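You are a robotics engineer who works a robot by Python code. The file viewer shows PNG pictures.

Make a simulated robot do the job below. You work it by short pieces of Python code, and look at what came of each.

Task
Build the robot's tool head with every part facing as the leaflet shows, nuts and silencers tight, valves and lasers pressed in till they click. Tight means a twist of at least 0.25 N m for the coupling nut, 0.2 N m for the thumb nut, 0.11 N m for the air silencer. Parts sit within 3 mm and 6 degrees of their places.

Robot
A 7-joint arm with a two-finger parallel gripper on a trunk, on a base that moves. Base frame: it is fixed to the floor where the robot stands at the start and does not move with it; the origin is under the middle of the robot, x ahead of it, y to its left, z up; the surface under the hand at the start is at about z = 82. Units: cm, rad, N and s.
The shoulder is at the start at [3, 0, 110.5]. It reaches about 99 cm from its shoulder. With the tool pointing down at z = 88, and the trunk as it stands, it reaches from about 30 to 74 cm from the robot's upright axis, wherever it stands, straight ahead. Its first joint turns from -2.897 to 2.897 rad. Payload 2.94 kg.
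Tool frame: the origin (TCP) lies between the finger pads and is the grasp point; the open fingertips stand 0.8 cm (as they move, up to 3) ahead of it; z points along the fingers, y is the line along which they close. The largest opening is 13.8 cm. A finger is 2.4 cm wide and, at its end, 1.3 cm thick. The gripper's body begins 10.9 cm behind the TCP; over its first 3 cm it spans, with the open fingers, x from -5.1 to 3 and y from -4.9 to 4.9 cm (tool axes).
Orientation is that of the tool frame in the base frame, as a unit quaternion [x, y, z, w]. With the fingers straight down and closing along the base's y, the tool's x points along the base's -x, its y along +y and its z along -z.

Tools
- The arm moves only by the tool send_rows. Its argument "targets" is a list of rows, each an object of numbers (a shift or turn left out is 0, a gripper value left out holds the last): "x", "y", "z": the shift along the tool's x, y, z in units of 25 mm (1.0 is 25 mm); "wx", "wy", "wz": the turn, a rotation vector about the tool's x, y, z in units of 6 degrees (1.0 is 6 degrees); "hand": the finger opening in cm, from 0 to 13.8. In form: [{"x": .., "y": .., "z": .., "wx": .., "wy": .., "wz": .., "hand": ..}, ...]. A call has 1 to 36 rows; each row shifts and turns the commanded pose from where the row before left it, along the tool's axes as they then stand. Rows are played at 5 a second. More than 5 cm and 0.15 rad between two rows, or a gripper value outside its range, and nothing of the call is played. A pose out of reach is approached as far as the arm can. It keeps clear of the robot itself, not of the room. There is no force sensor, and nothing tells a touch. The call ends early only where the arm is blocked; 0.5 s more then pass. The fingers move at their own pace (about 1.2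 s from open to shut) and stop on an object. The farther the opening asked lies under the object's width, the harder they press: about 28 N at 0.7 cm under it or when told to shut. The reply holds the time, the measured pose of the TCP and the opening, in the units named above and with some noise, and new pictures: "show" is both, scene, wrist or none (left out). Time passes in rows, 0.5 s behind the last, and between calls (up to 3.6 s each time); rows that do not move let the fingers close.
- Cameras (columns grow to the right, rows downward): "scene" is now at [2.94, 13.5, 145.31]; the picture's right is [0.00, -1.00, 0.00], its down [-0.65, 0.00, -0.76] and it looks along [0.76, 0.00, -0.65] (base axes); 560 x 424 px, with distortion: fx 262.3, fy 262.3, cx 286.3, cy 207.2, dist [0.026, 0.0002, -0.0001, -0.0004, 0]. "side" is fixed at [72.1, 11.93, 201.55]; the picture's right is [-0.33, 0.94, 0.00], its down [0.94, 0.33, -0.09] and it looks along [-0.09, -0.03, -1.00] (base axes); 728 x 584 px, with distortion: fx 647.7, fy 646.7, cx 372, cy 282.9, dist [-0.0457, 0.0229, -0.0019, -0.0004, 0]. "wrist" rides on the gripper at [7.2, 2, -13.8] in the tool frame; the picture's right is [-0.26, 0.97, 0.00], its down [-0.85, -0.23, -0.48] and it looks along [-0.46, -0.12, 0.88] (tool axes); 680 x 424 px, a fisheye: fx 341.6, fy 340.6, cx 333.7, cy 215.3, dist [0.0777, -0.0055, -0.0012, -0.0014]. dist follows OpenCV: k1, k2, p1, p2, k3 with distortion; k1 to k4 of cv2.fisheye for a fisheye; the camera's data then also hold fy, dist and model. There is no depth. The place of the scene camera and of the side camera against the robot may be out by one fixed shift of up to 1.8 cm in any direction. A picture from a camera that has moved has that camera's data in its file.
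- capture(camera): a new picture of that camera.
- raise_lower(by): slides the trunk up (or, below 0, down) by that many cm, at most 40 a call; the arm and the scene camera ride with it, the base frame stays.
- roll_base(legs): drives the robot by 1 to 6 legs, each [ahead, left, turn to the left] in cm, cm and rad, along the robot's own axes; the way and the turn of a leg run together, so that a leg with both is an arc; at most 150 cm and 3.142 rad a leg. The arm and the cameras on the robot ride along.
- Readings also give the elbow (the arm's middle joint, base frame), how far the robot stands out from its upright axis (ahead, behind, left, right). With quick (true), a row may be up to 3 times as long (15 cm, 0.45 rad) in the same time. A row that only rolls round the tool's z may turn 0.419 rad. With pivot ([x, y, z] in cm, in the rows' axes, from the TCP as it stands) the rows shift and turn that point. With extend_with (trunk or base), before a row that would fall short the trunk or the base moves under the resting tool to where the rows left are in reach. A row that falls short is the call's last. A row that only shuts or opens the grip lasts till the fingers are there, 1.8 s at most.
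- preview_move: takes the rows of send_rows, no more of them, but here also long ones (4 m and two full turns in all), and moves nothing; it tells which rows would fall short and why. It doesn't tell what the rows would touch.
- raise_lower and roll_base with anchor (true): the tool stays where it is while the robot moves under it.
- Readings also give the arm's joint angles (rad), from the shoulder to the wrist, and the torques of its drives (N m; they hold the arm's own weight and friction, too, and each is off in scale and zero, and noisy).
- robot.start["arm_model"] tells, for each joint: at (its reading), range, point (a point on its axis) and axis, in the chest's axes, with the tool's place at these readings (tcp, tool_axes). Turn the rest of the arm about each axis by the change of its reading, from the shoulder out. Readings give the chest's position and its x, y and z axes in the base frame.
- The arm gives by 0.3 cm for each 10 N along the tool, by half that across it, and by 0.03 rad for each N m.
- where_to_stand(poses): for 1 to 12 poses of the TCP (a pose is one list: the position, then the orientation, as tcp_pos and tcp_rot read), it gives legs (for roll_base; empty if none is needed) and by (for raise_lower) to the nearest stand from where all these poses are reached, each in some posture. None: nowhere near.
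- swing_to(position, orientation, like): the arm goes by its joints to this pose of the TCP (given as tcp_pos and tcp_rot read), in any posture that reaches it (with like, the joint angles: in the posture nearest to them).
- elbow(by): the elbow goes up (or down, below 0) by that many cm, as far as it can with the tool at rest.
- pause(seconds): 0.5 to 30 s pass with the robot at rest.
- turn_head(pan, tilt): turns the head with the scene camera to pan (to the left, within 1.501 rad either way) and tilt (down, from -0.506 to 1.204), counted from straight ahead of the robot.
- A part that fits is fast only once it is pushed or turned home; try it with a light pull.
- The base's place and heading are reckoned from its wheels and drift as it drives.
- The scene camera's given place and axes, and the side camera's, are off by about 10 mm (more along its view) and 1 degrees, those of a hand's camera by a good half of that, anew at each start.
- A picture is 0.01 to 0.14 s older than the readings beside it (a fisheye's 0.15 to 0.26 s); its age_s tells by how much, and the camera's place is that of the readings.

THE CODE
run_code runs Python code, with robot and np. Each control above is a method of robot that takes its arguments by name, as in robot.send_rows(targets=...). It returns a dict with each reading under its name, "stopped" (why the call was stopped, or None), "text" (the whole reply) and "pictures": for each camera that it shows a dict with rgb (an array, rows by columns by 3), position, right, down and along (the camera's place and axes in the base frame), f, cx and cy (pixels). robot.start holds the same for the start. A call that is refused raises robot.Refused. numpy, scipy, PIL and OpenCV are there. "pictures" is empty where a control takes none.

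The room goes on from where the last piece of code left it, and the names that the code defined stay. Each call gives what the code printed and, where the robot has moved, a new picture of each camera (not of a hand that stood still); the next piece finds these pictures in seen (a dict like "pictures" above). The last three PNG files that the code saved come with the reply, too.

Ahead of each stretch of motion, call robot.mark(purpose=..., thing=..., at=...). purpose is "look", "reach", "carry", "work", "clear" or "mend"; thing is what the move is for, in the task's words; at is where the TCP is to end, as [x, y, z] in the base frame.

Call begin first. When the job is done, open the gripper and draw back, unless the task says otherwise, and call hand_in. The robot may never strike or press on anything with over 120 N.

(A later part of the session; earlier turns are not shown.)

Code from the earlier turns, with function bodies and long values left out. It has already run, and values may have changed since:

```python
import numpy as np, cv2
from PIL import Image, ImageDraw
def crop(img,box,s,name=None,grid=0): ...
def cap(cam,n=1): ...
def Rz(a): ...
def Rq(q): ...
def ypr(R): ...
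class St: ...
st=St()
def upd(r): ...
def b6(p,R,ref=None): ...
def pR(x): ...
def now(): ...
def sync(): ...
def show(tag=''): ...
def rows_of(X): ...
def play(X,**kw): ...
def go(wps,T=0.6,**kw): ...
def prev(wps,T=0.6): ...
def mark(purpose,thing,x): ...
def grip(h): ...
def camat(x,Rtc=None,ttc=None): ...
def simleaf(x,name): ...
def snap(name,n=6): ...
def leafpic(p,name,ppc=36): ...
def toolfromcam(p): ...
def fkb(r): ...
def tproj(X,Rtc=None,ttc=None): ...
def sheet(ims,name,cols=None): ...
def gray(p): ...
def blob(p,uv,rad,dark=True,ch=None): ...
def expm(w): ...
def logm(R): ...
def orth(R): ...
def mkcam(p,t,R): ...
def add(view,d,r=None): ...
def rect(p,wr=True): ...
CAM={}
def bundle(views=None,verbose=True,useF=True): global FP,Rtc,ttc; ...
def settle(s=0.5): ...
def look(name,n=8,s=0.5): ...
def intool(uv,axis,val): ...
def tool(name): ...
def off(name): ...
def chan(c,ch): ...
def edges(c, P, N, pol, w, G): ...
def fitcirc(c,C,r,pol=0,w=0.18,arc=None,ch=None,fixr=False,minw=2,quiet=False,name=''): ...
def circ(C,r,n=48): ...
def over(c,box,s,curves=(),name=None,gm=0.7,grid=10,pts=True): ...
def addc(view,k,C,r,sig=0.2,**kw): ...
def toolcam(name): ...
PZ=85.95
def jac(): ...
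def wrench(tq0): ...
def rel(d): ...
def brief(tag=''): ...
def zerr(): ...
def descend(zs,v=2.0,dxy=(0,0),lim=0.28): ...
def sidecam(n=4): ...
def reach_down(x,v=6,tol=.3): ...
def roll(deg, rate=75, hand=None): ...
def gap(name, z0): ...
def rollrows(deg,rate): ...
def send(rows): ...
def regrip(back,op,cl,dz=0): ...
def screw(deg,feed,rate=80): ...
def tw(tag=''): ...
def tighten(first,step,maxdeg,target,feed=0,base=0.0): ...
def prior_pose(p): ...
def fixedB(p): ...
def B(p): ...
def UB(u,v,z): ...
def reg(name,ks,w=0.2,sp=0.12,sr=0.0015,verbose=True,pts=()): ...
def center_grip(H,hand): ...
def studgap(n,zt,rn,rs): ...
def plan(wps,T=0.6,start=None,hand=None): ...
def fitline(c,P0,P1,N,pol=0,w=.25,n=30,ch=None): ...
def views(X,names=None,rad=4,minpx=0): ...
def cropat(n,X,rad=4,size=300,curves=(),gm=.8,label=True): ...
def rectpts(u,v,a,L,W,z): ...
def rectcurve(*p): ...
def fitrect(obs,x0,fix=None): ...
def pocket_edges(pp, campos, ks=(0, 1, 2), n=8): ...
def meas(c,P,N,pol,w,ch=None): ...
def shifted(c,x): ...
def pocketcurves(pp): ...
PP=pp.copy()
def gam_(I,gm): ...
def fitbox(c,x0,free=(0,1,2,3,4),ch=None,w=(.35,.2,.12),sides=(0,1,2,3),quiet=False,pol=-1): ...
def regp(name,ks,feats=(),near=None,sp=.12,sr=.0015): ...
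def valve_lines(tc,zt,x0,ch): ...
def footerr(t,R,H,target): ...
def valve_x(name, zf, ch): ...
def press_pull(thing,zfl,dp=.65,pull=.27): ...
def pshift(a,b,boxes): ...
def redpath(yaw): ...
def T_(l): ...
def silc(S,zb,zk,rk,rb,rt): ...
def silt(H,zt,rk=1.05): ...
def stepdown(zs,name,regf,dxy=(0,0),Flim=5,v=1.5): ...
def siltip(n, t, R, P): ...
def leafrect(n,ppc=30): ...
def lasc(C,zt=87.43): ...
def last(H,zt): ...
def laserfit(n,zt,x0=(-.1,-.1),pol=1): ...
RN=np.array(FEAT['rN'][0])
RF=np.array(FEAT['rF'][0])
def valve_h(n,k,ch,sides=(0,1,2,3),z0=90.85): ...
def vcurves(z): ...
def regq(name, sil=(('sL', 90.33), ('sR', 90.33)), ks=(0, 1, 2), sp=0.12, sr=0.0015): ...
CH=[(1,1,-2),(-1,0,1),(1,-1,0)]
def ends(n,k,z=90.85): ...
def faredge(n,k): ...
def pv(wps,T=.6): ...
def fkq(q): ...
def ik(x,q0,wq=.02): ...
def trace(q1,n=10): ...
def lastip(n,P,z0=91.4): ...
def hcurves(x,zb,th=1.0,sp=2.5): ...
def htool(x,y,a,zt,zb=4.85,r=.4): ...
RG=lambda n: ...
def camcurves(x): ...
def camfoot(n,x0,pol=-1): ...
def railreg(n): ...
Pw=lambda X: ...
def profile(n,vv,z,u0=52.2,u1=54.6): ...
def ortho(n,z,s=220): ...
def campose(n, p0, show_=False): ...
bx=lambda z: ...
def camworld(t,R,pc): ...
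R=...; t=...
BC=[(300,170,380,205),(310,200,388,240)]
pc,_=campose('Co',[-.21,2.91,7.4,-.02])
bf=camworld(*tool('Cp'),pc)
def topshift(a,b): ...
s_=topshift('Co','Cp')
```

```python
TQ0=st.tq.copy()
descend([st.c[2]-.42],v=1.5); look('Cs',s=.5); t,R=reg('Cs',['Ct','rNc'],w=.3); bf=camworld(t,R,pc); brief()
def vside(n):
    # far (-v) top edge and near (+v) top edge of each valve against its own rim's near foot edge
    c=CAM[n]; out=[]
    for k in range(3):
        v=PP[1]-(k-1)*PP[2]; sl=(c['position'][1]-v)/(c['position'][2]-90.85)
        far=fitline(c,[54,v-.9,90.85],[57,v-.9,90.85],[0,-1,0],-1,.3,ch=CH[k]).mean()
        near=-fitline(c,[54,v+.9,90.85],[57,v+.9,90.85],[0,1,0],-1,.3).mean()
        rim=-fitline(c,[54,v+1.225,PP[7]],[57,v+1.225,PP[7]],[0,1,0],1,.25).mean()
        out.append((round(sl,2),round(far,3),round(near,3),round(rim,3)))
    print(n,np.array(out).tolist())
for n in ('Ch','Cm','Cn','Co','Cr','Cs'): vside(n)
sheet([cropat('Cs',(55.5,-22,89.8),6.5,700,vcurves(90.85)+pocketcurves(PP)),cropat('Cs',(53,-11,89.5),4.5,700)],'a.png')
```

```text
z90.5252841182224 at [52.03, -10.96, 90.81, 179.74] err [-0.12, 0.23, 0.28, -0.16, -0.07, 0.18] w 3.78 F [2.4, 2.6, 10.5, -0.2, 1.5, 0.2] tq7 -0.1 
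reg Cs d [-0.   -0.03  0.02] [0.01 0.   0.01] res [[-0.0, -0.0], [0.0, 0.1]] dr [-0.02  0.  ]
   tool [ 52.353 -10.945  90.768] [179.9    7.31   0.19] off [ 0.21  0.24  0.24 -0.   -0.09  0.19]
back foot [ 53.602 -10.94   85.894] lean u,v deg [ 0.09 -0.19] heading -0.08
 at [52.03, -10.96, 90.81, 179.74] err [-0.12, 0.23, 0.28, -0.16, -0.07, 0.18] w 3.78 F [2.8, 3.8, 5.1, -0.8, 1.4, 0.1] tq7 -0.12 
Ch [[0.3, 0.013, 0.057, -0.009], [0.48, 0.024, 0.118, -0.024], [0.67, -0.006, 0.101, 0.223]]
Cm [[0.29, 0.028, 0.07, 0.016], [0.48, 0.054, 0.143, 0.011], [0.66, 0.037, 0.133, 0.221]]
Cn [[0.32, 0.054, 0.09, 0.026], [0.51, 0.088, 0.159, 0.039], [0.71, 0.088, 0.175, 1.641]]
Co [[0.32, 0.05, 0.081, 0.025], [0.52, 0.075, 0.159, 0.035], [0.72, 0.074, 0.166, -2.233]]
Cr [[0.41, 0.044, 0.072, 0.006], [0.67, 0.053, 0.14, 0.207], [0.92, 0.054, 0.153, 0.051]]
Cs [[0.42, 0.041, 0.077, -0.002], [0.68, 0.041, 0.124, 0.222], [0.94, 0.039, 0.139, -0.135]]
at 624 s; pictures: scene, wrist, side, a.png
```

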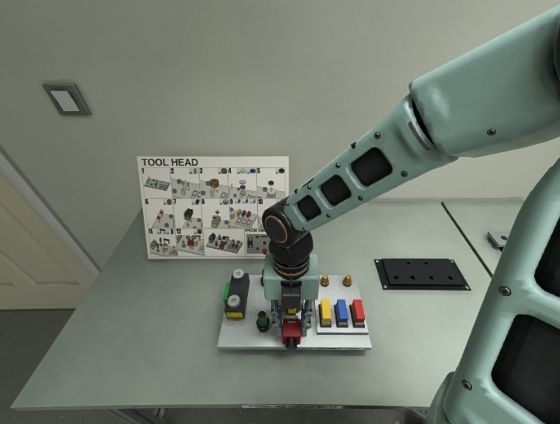

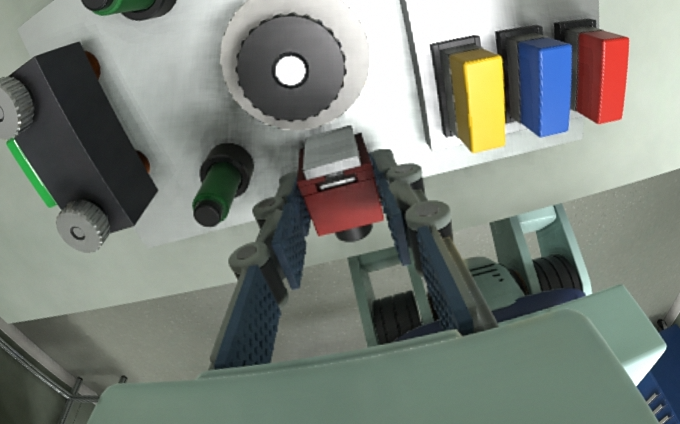

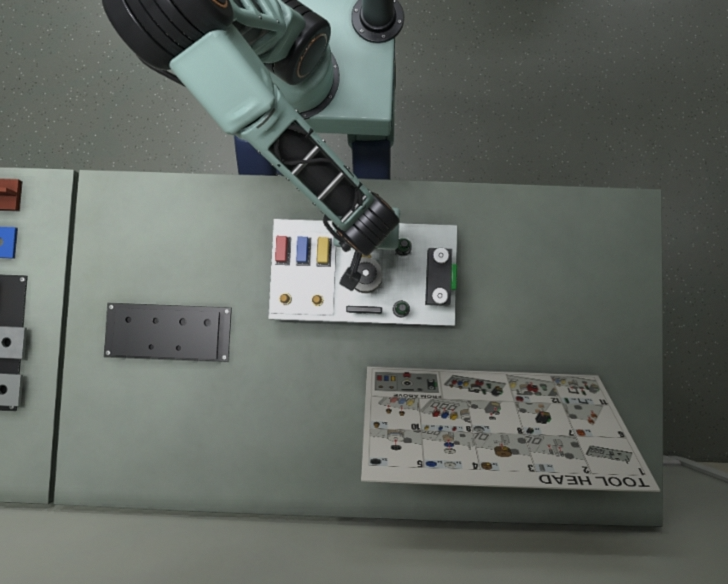

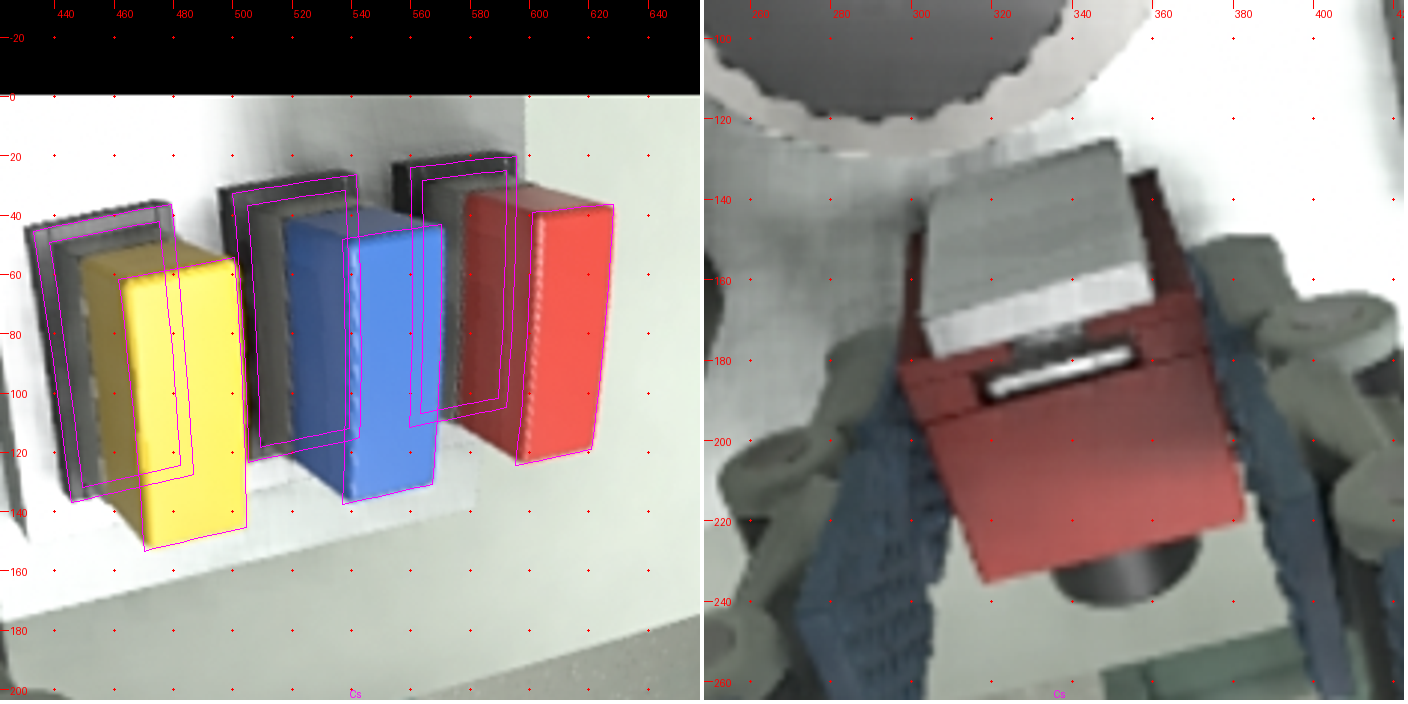

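```python
x0=st.c.copy(); x0[2]+=.3; up=x0.copy(); up[2]=97; up[0]+=.4
E_=np.array([49.5,-13,110,165,4,0])
wps=[(up,10),(E_,18,10.0)]
mark('clear','camera',E_)
send([{'z':-.3/2.5},{'hand':5.0}]); st.c[0]+=0.04
assert pv(wps); go(wps); show(); look('END')
Image.fromarray(gam_(CAM['END']['rgb'],1.0)).resize((1360,848),Image.LANCZOS).save('a.png')
sc=cap('scene',6); crop(sc['rgb'],(205,250,385,360),7,'b.png')
sd=cap('side',6); crop(sd['rgb'],(255,205,475,340),6,'c.png')
```

```text
10 rows: every row is in reach
 t 626.9 at [49.51, -13.07, 109.86, 165.34, 3.9, 0.02] err [0.01, -0.07, -0.14, 0.34, -0.1, 0.02] w 9.98 stop None
   q [1.62, 0.5, 2.35, 2.23, -0.3, 1.33, -2.01] tq [0.22, -1.65, 2.43, -7.87, 0.31, -0.07, -0.11] chest z 110.54
at 627 s; pictures: scene, wrist, side, a.png, b.png, c.png
```

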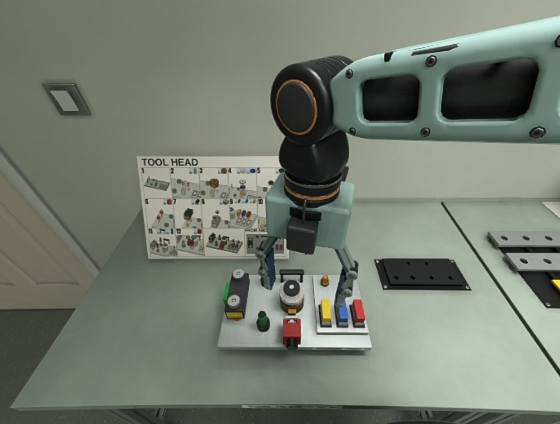

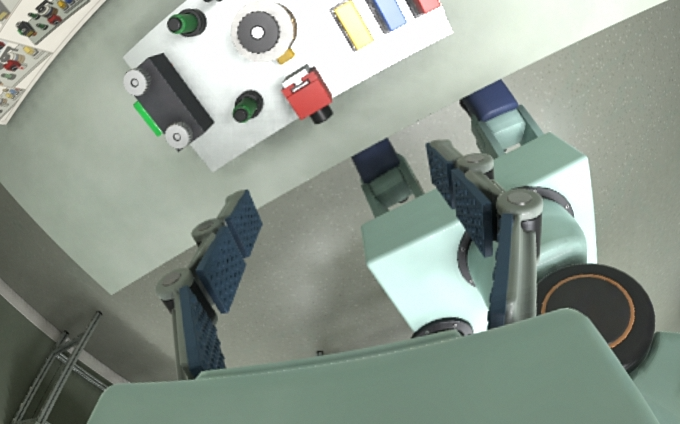

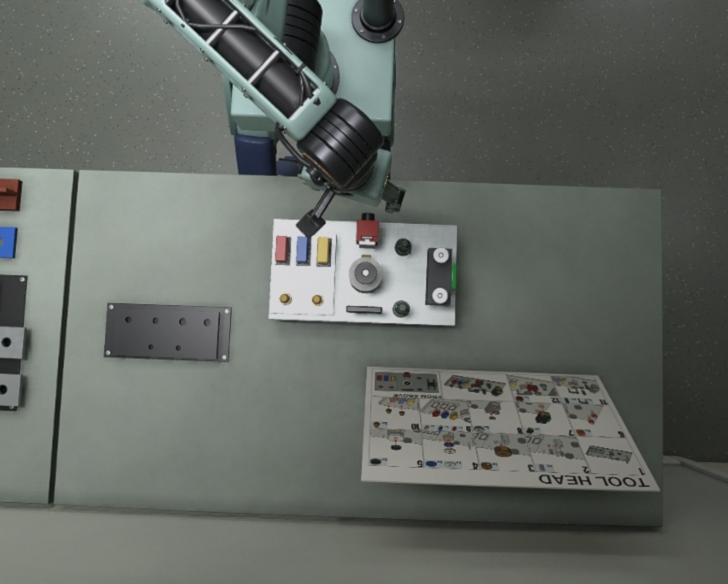

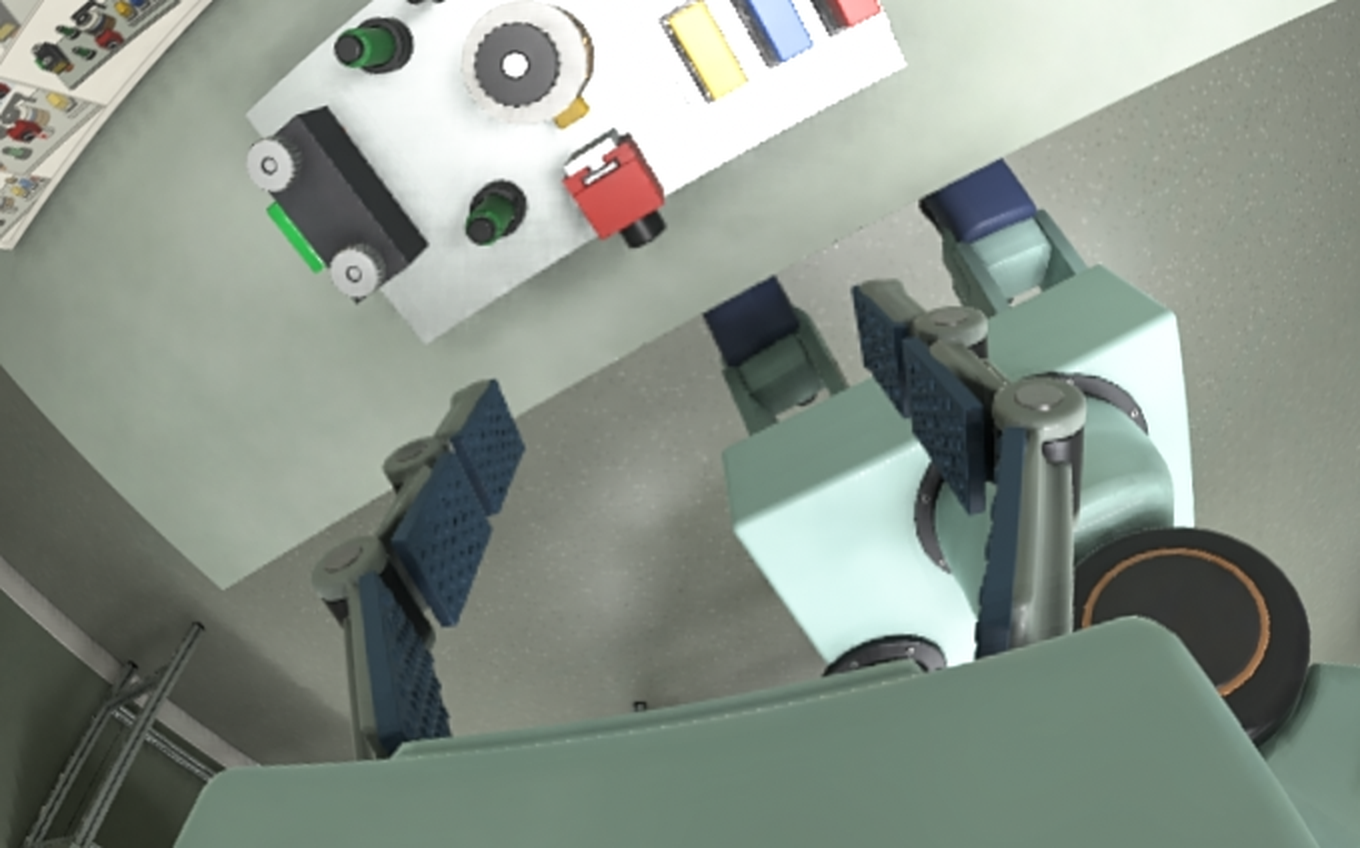

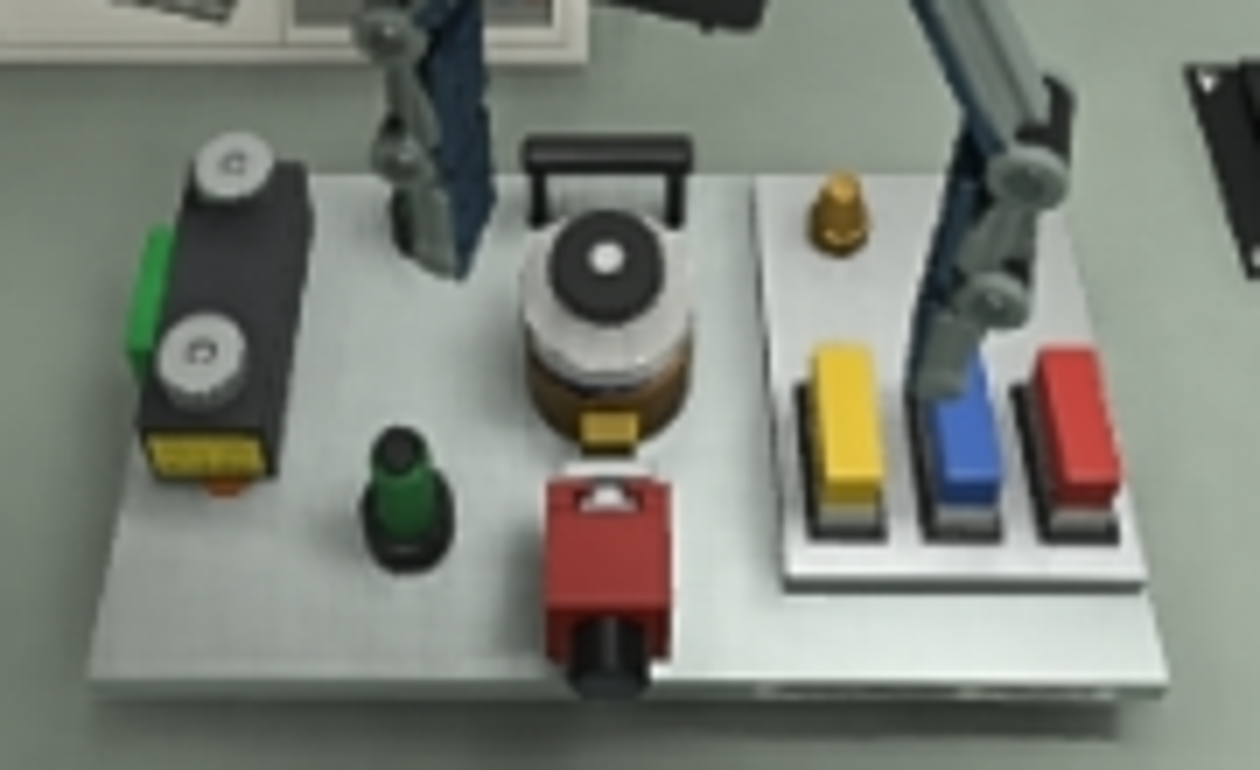

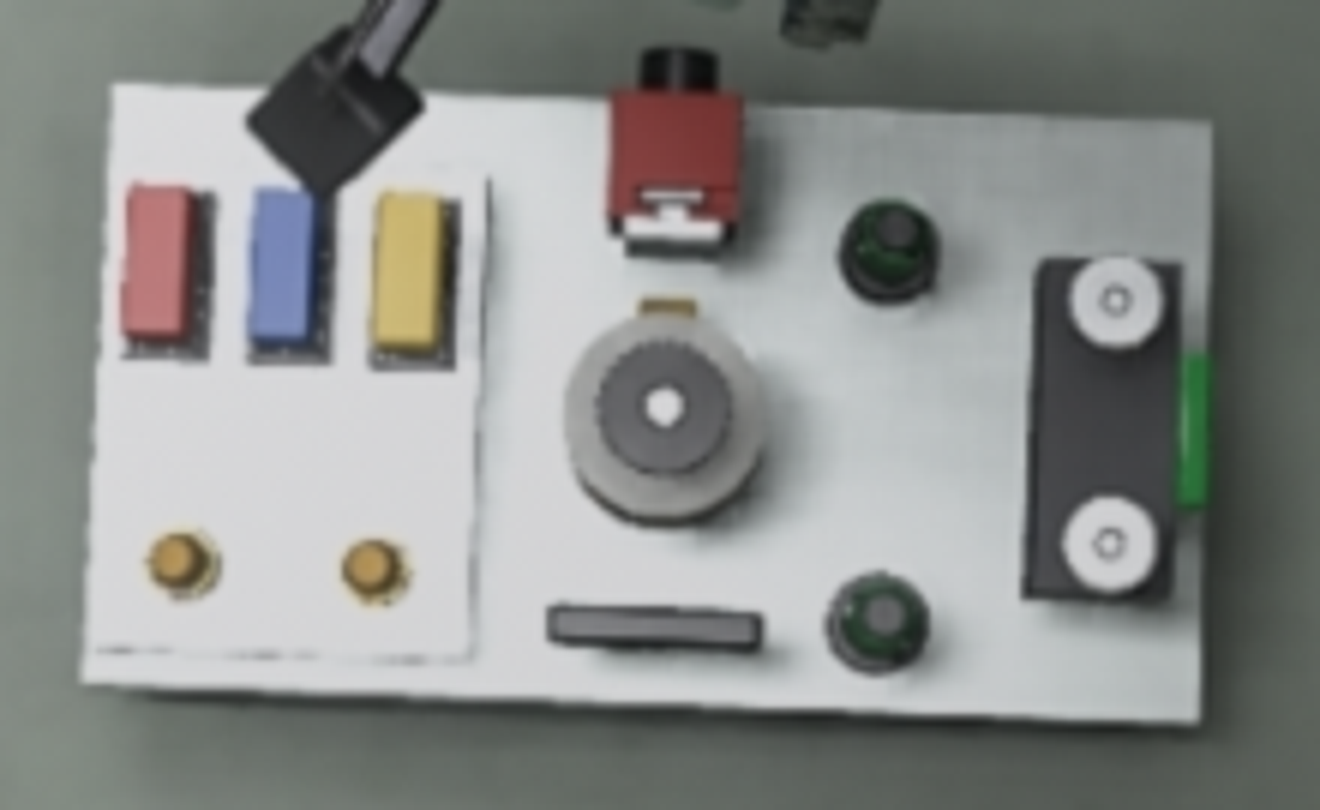

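```python
def lasheight(n,P):
    c=CAM[n]; e0=np.array([P[0],P[1],91.4])-np.array(c['position']); a=np.degrees(np.arctan2(e0[1],e0[0])); sl=np.hypot(*e0[:2])/-e0[2]; e=e0[:2]/np.hypot(*e0[:2])
    Rg,_=fitcirc(c,[P[0],P[1],PZ],1.5,pol=1,w=.3,quiet=True,arc=[(a+110,a+250)],fixr=True)
    Cp,_=fitcirc(c,[P[0],P[1],91.41],.7,pol=1,w=.3,quiet=True,arc=[(a-60,a+60)],fixr=True)
    s=(Cp[:2]-Rg[:2])@e; print(n,'slope',round(sl,2),'shift',round(s,3),'cap z',round(91.41+s/sl,3))
print('near'); 
for n in ('Kq','Jh','Jm','Hh','Hl','Ch','Cn','Cs','END'): lasheight(n,RN)
print('far')
reg('END',['Ct'],w=.4)
for n in ('Jm','Hl','END'): lasheight(n,RF)
sheet([cropat(n,(P[0],P[1],89),4,420,[circ([P[0],P[1],91.41],.7),circ([P[0],P[1],PZ],1.5)]) for n,P in [('END',RN),('END',RF),('Hl',RN),('Hl',RF),('Jm',RN),('Jm',RF)]],'a.png',3)
```

```text
near
Kq slope 0.49 shift -0.025 cap z 91.359
Jh slope 0.68 shift -0.032 cap z 91.364
Jm slope 0.77 shift -0.013 cap z 91.394
Hh slope 0.93 shift -0.049 cap z 91.358
Hl slope 1.08 shift -0.031 cap z 91.381
Ch slope 0.51 shift -0.03 cap z 91.35
Cn slope 0.61 shift -0.024 cap z 91.37
Cs slope 0.82 shift -0.014 cap z 91.393
END slope 0.38 shift -0.042 cap z 91.3
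far
reg END d [-0.08 -0.07 -0.01] [-0.01  0.01 -0.  ] res [[0.0, 0.0]] dr [-0.]
   tool [ 49.687 -12.893 109.874] [164.91   3.81   0.02] off [ 0.19  0.11 -0.13 -0.09 -0.19  0.02]
Jm slope 0.49 shift -0.028 cap z 91.353
Hl slope 0.88 shift -0.112 cap z 91.284
END slope 0.44 shift -0.045 cap z 91.307
at 627 s; pictures: a.png
```

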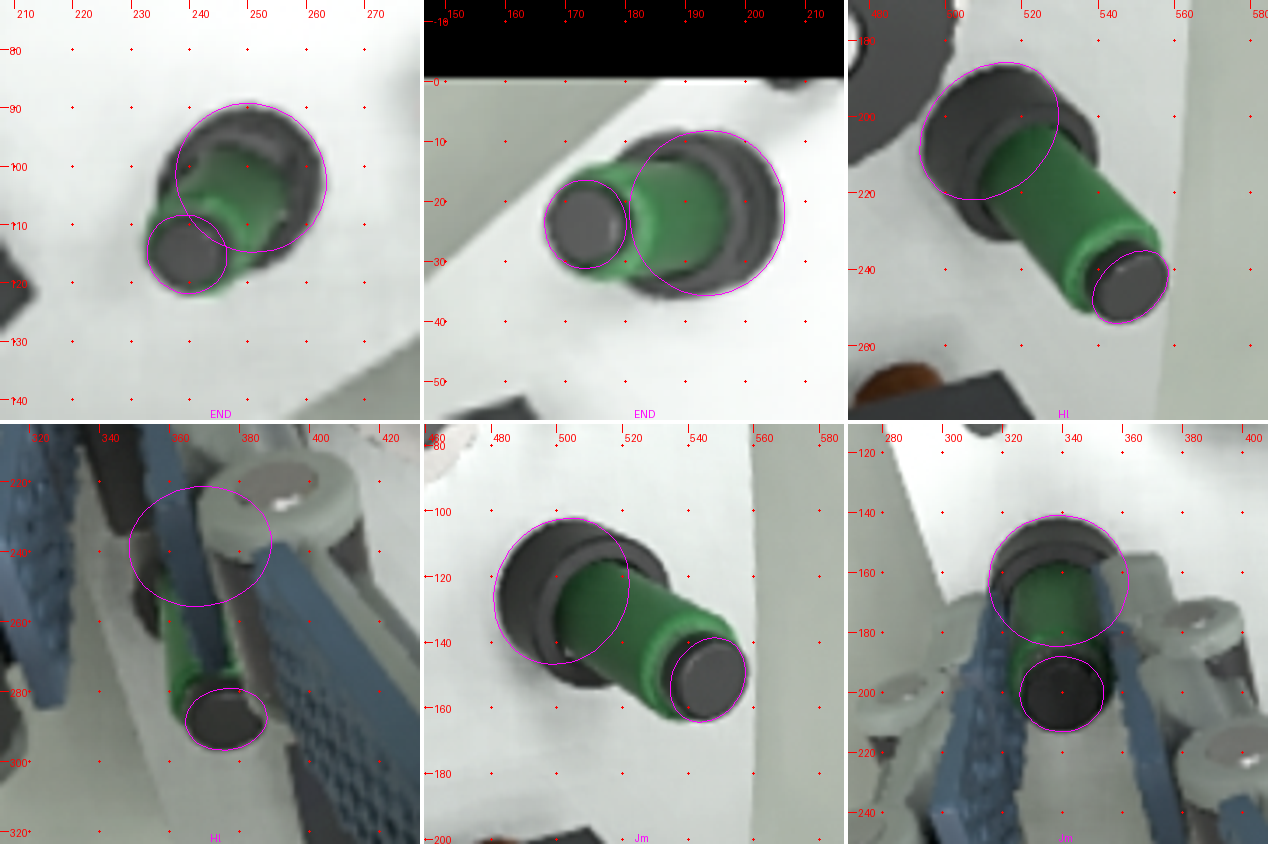

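Request:
hand_in()

```text
Handed in.
```

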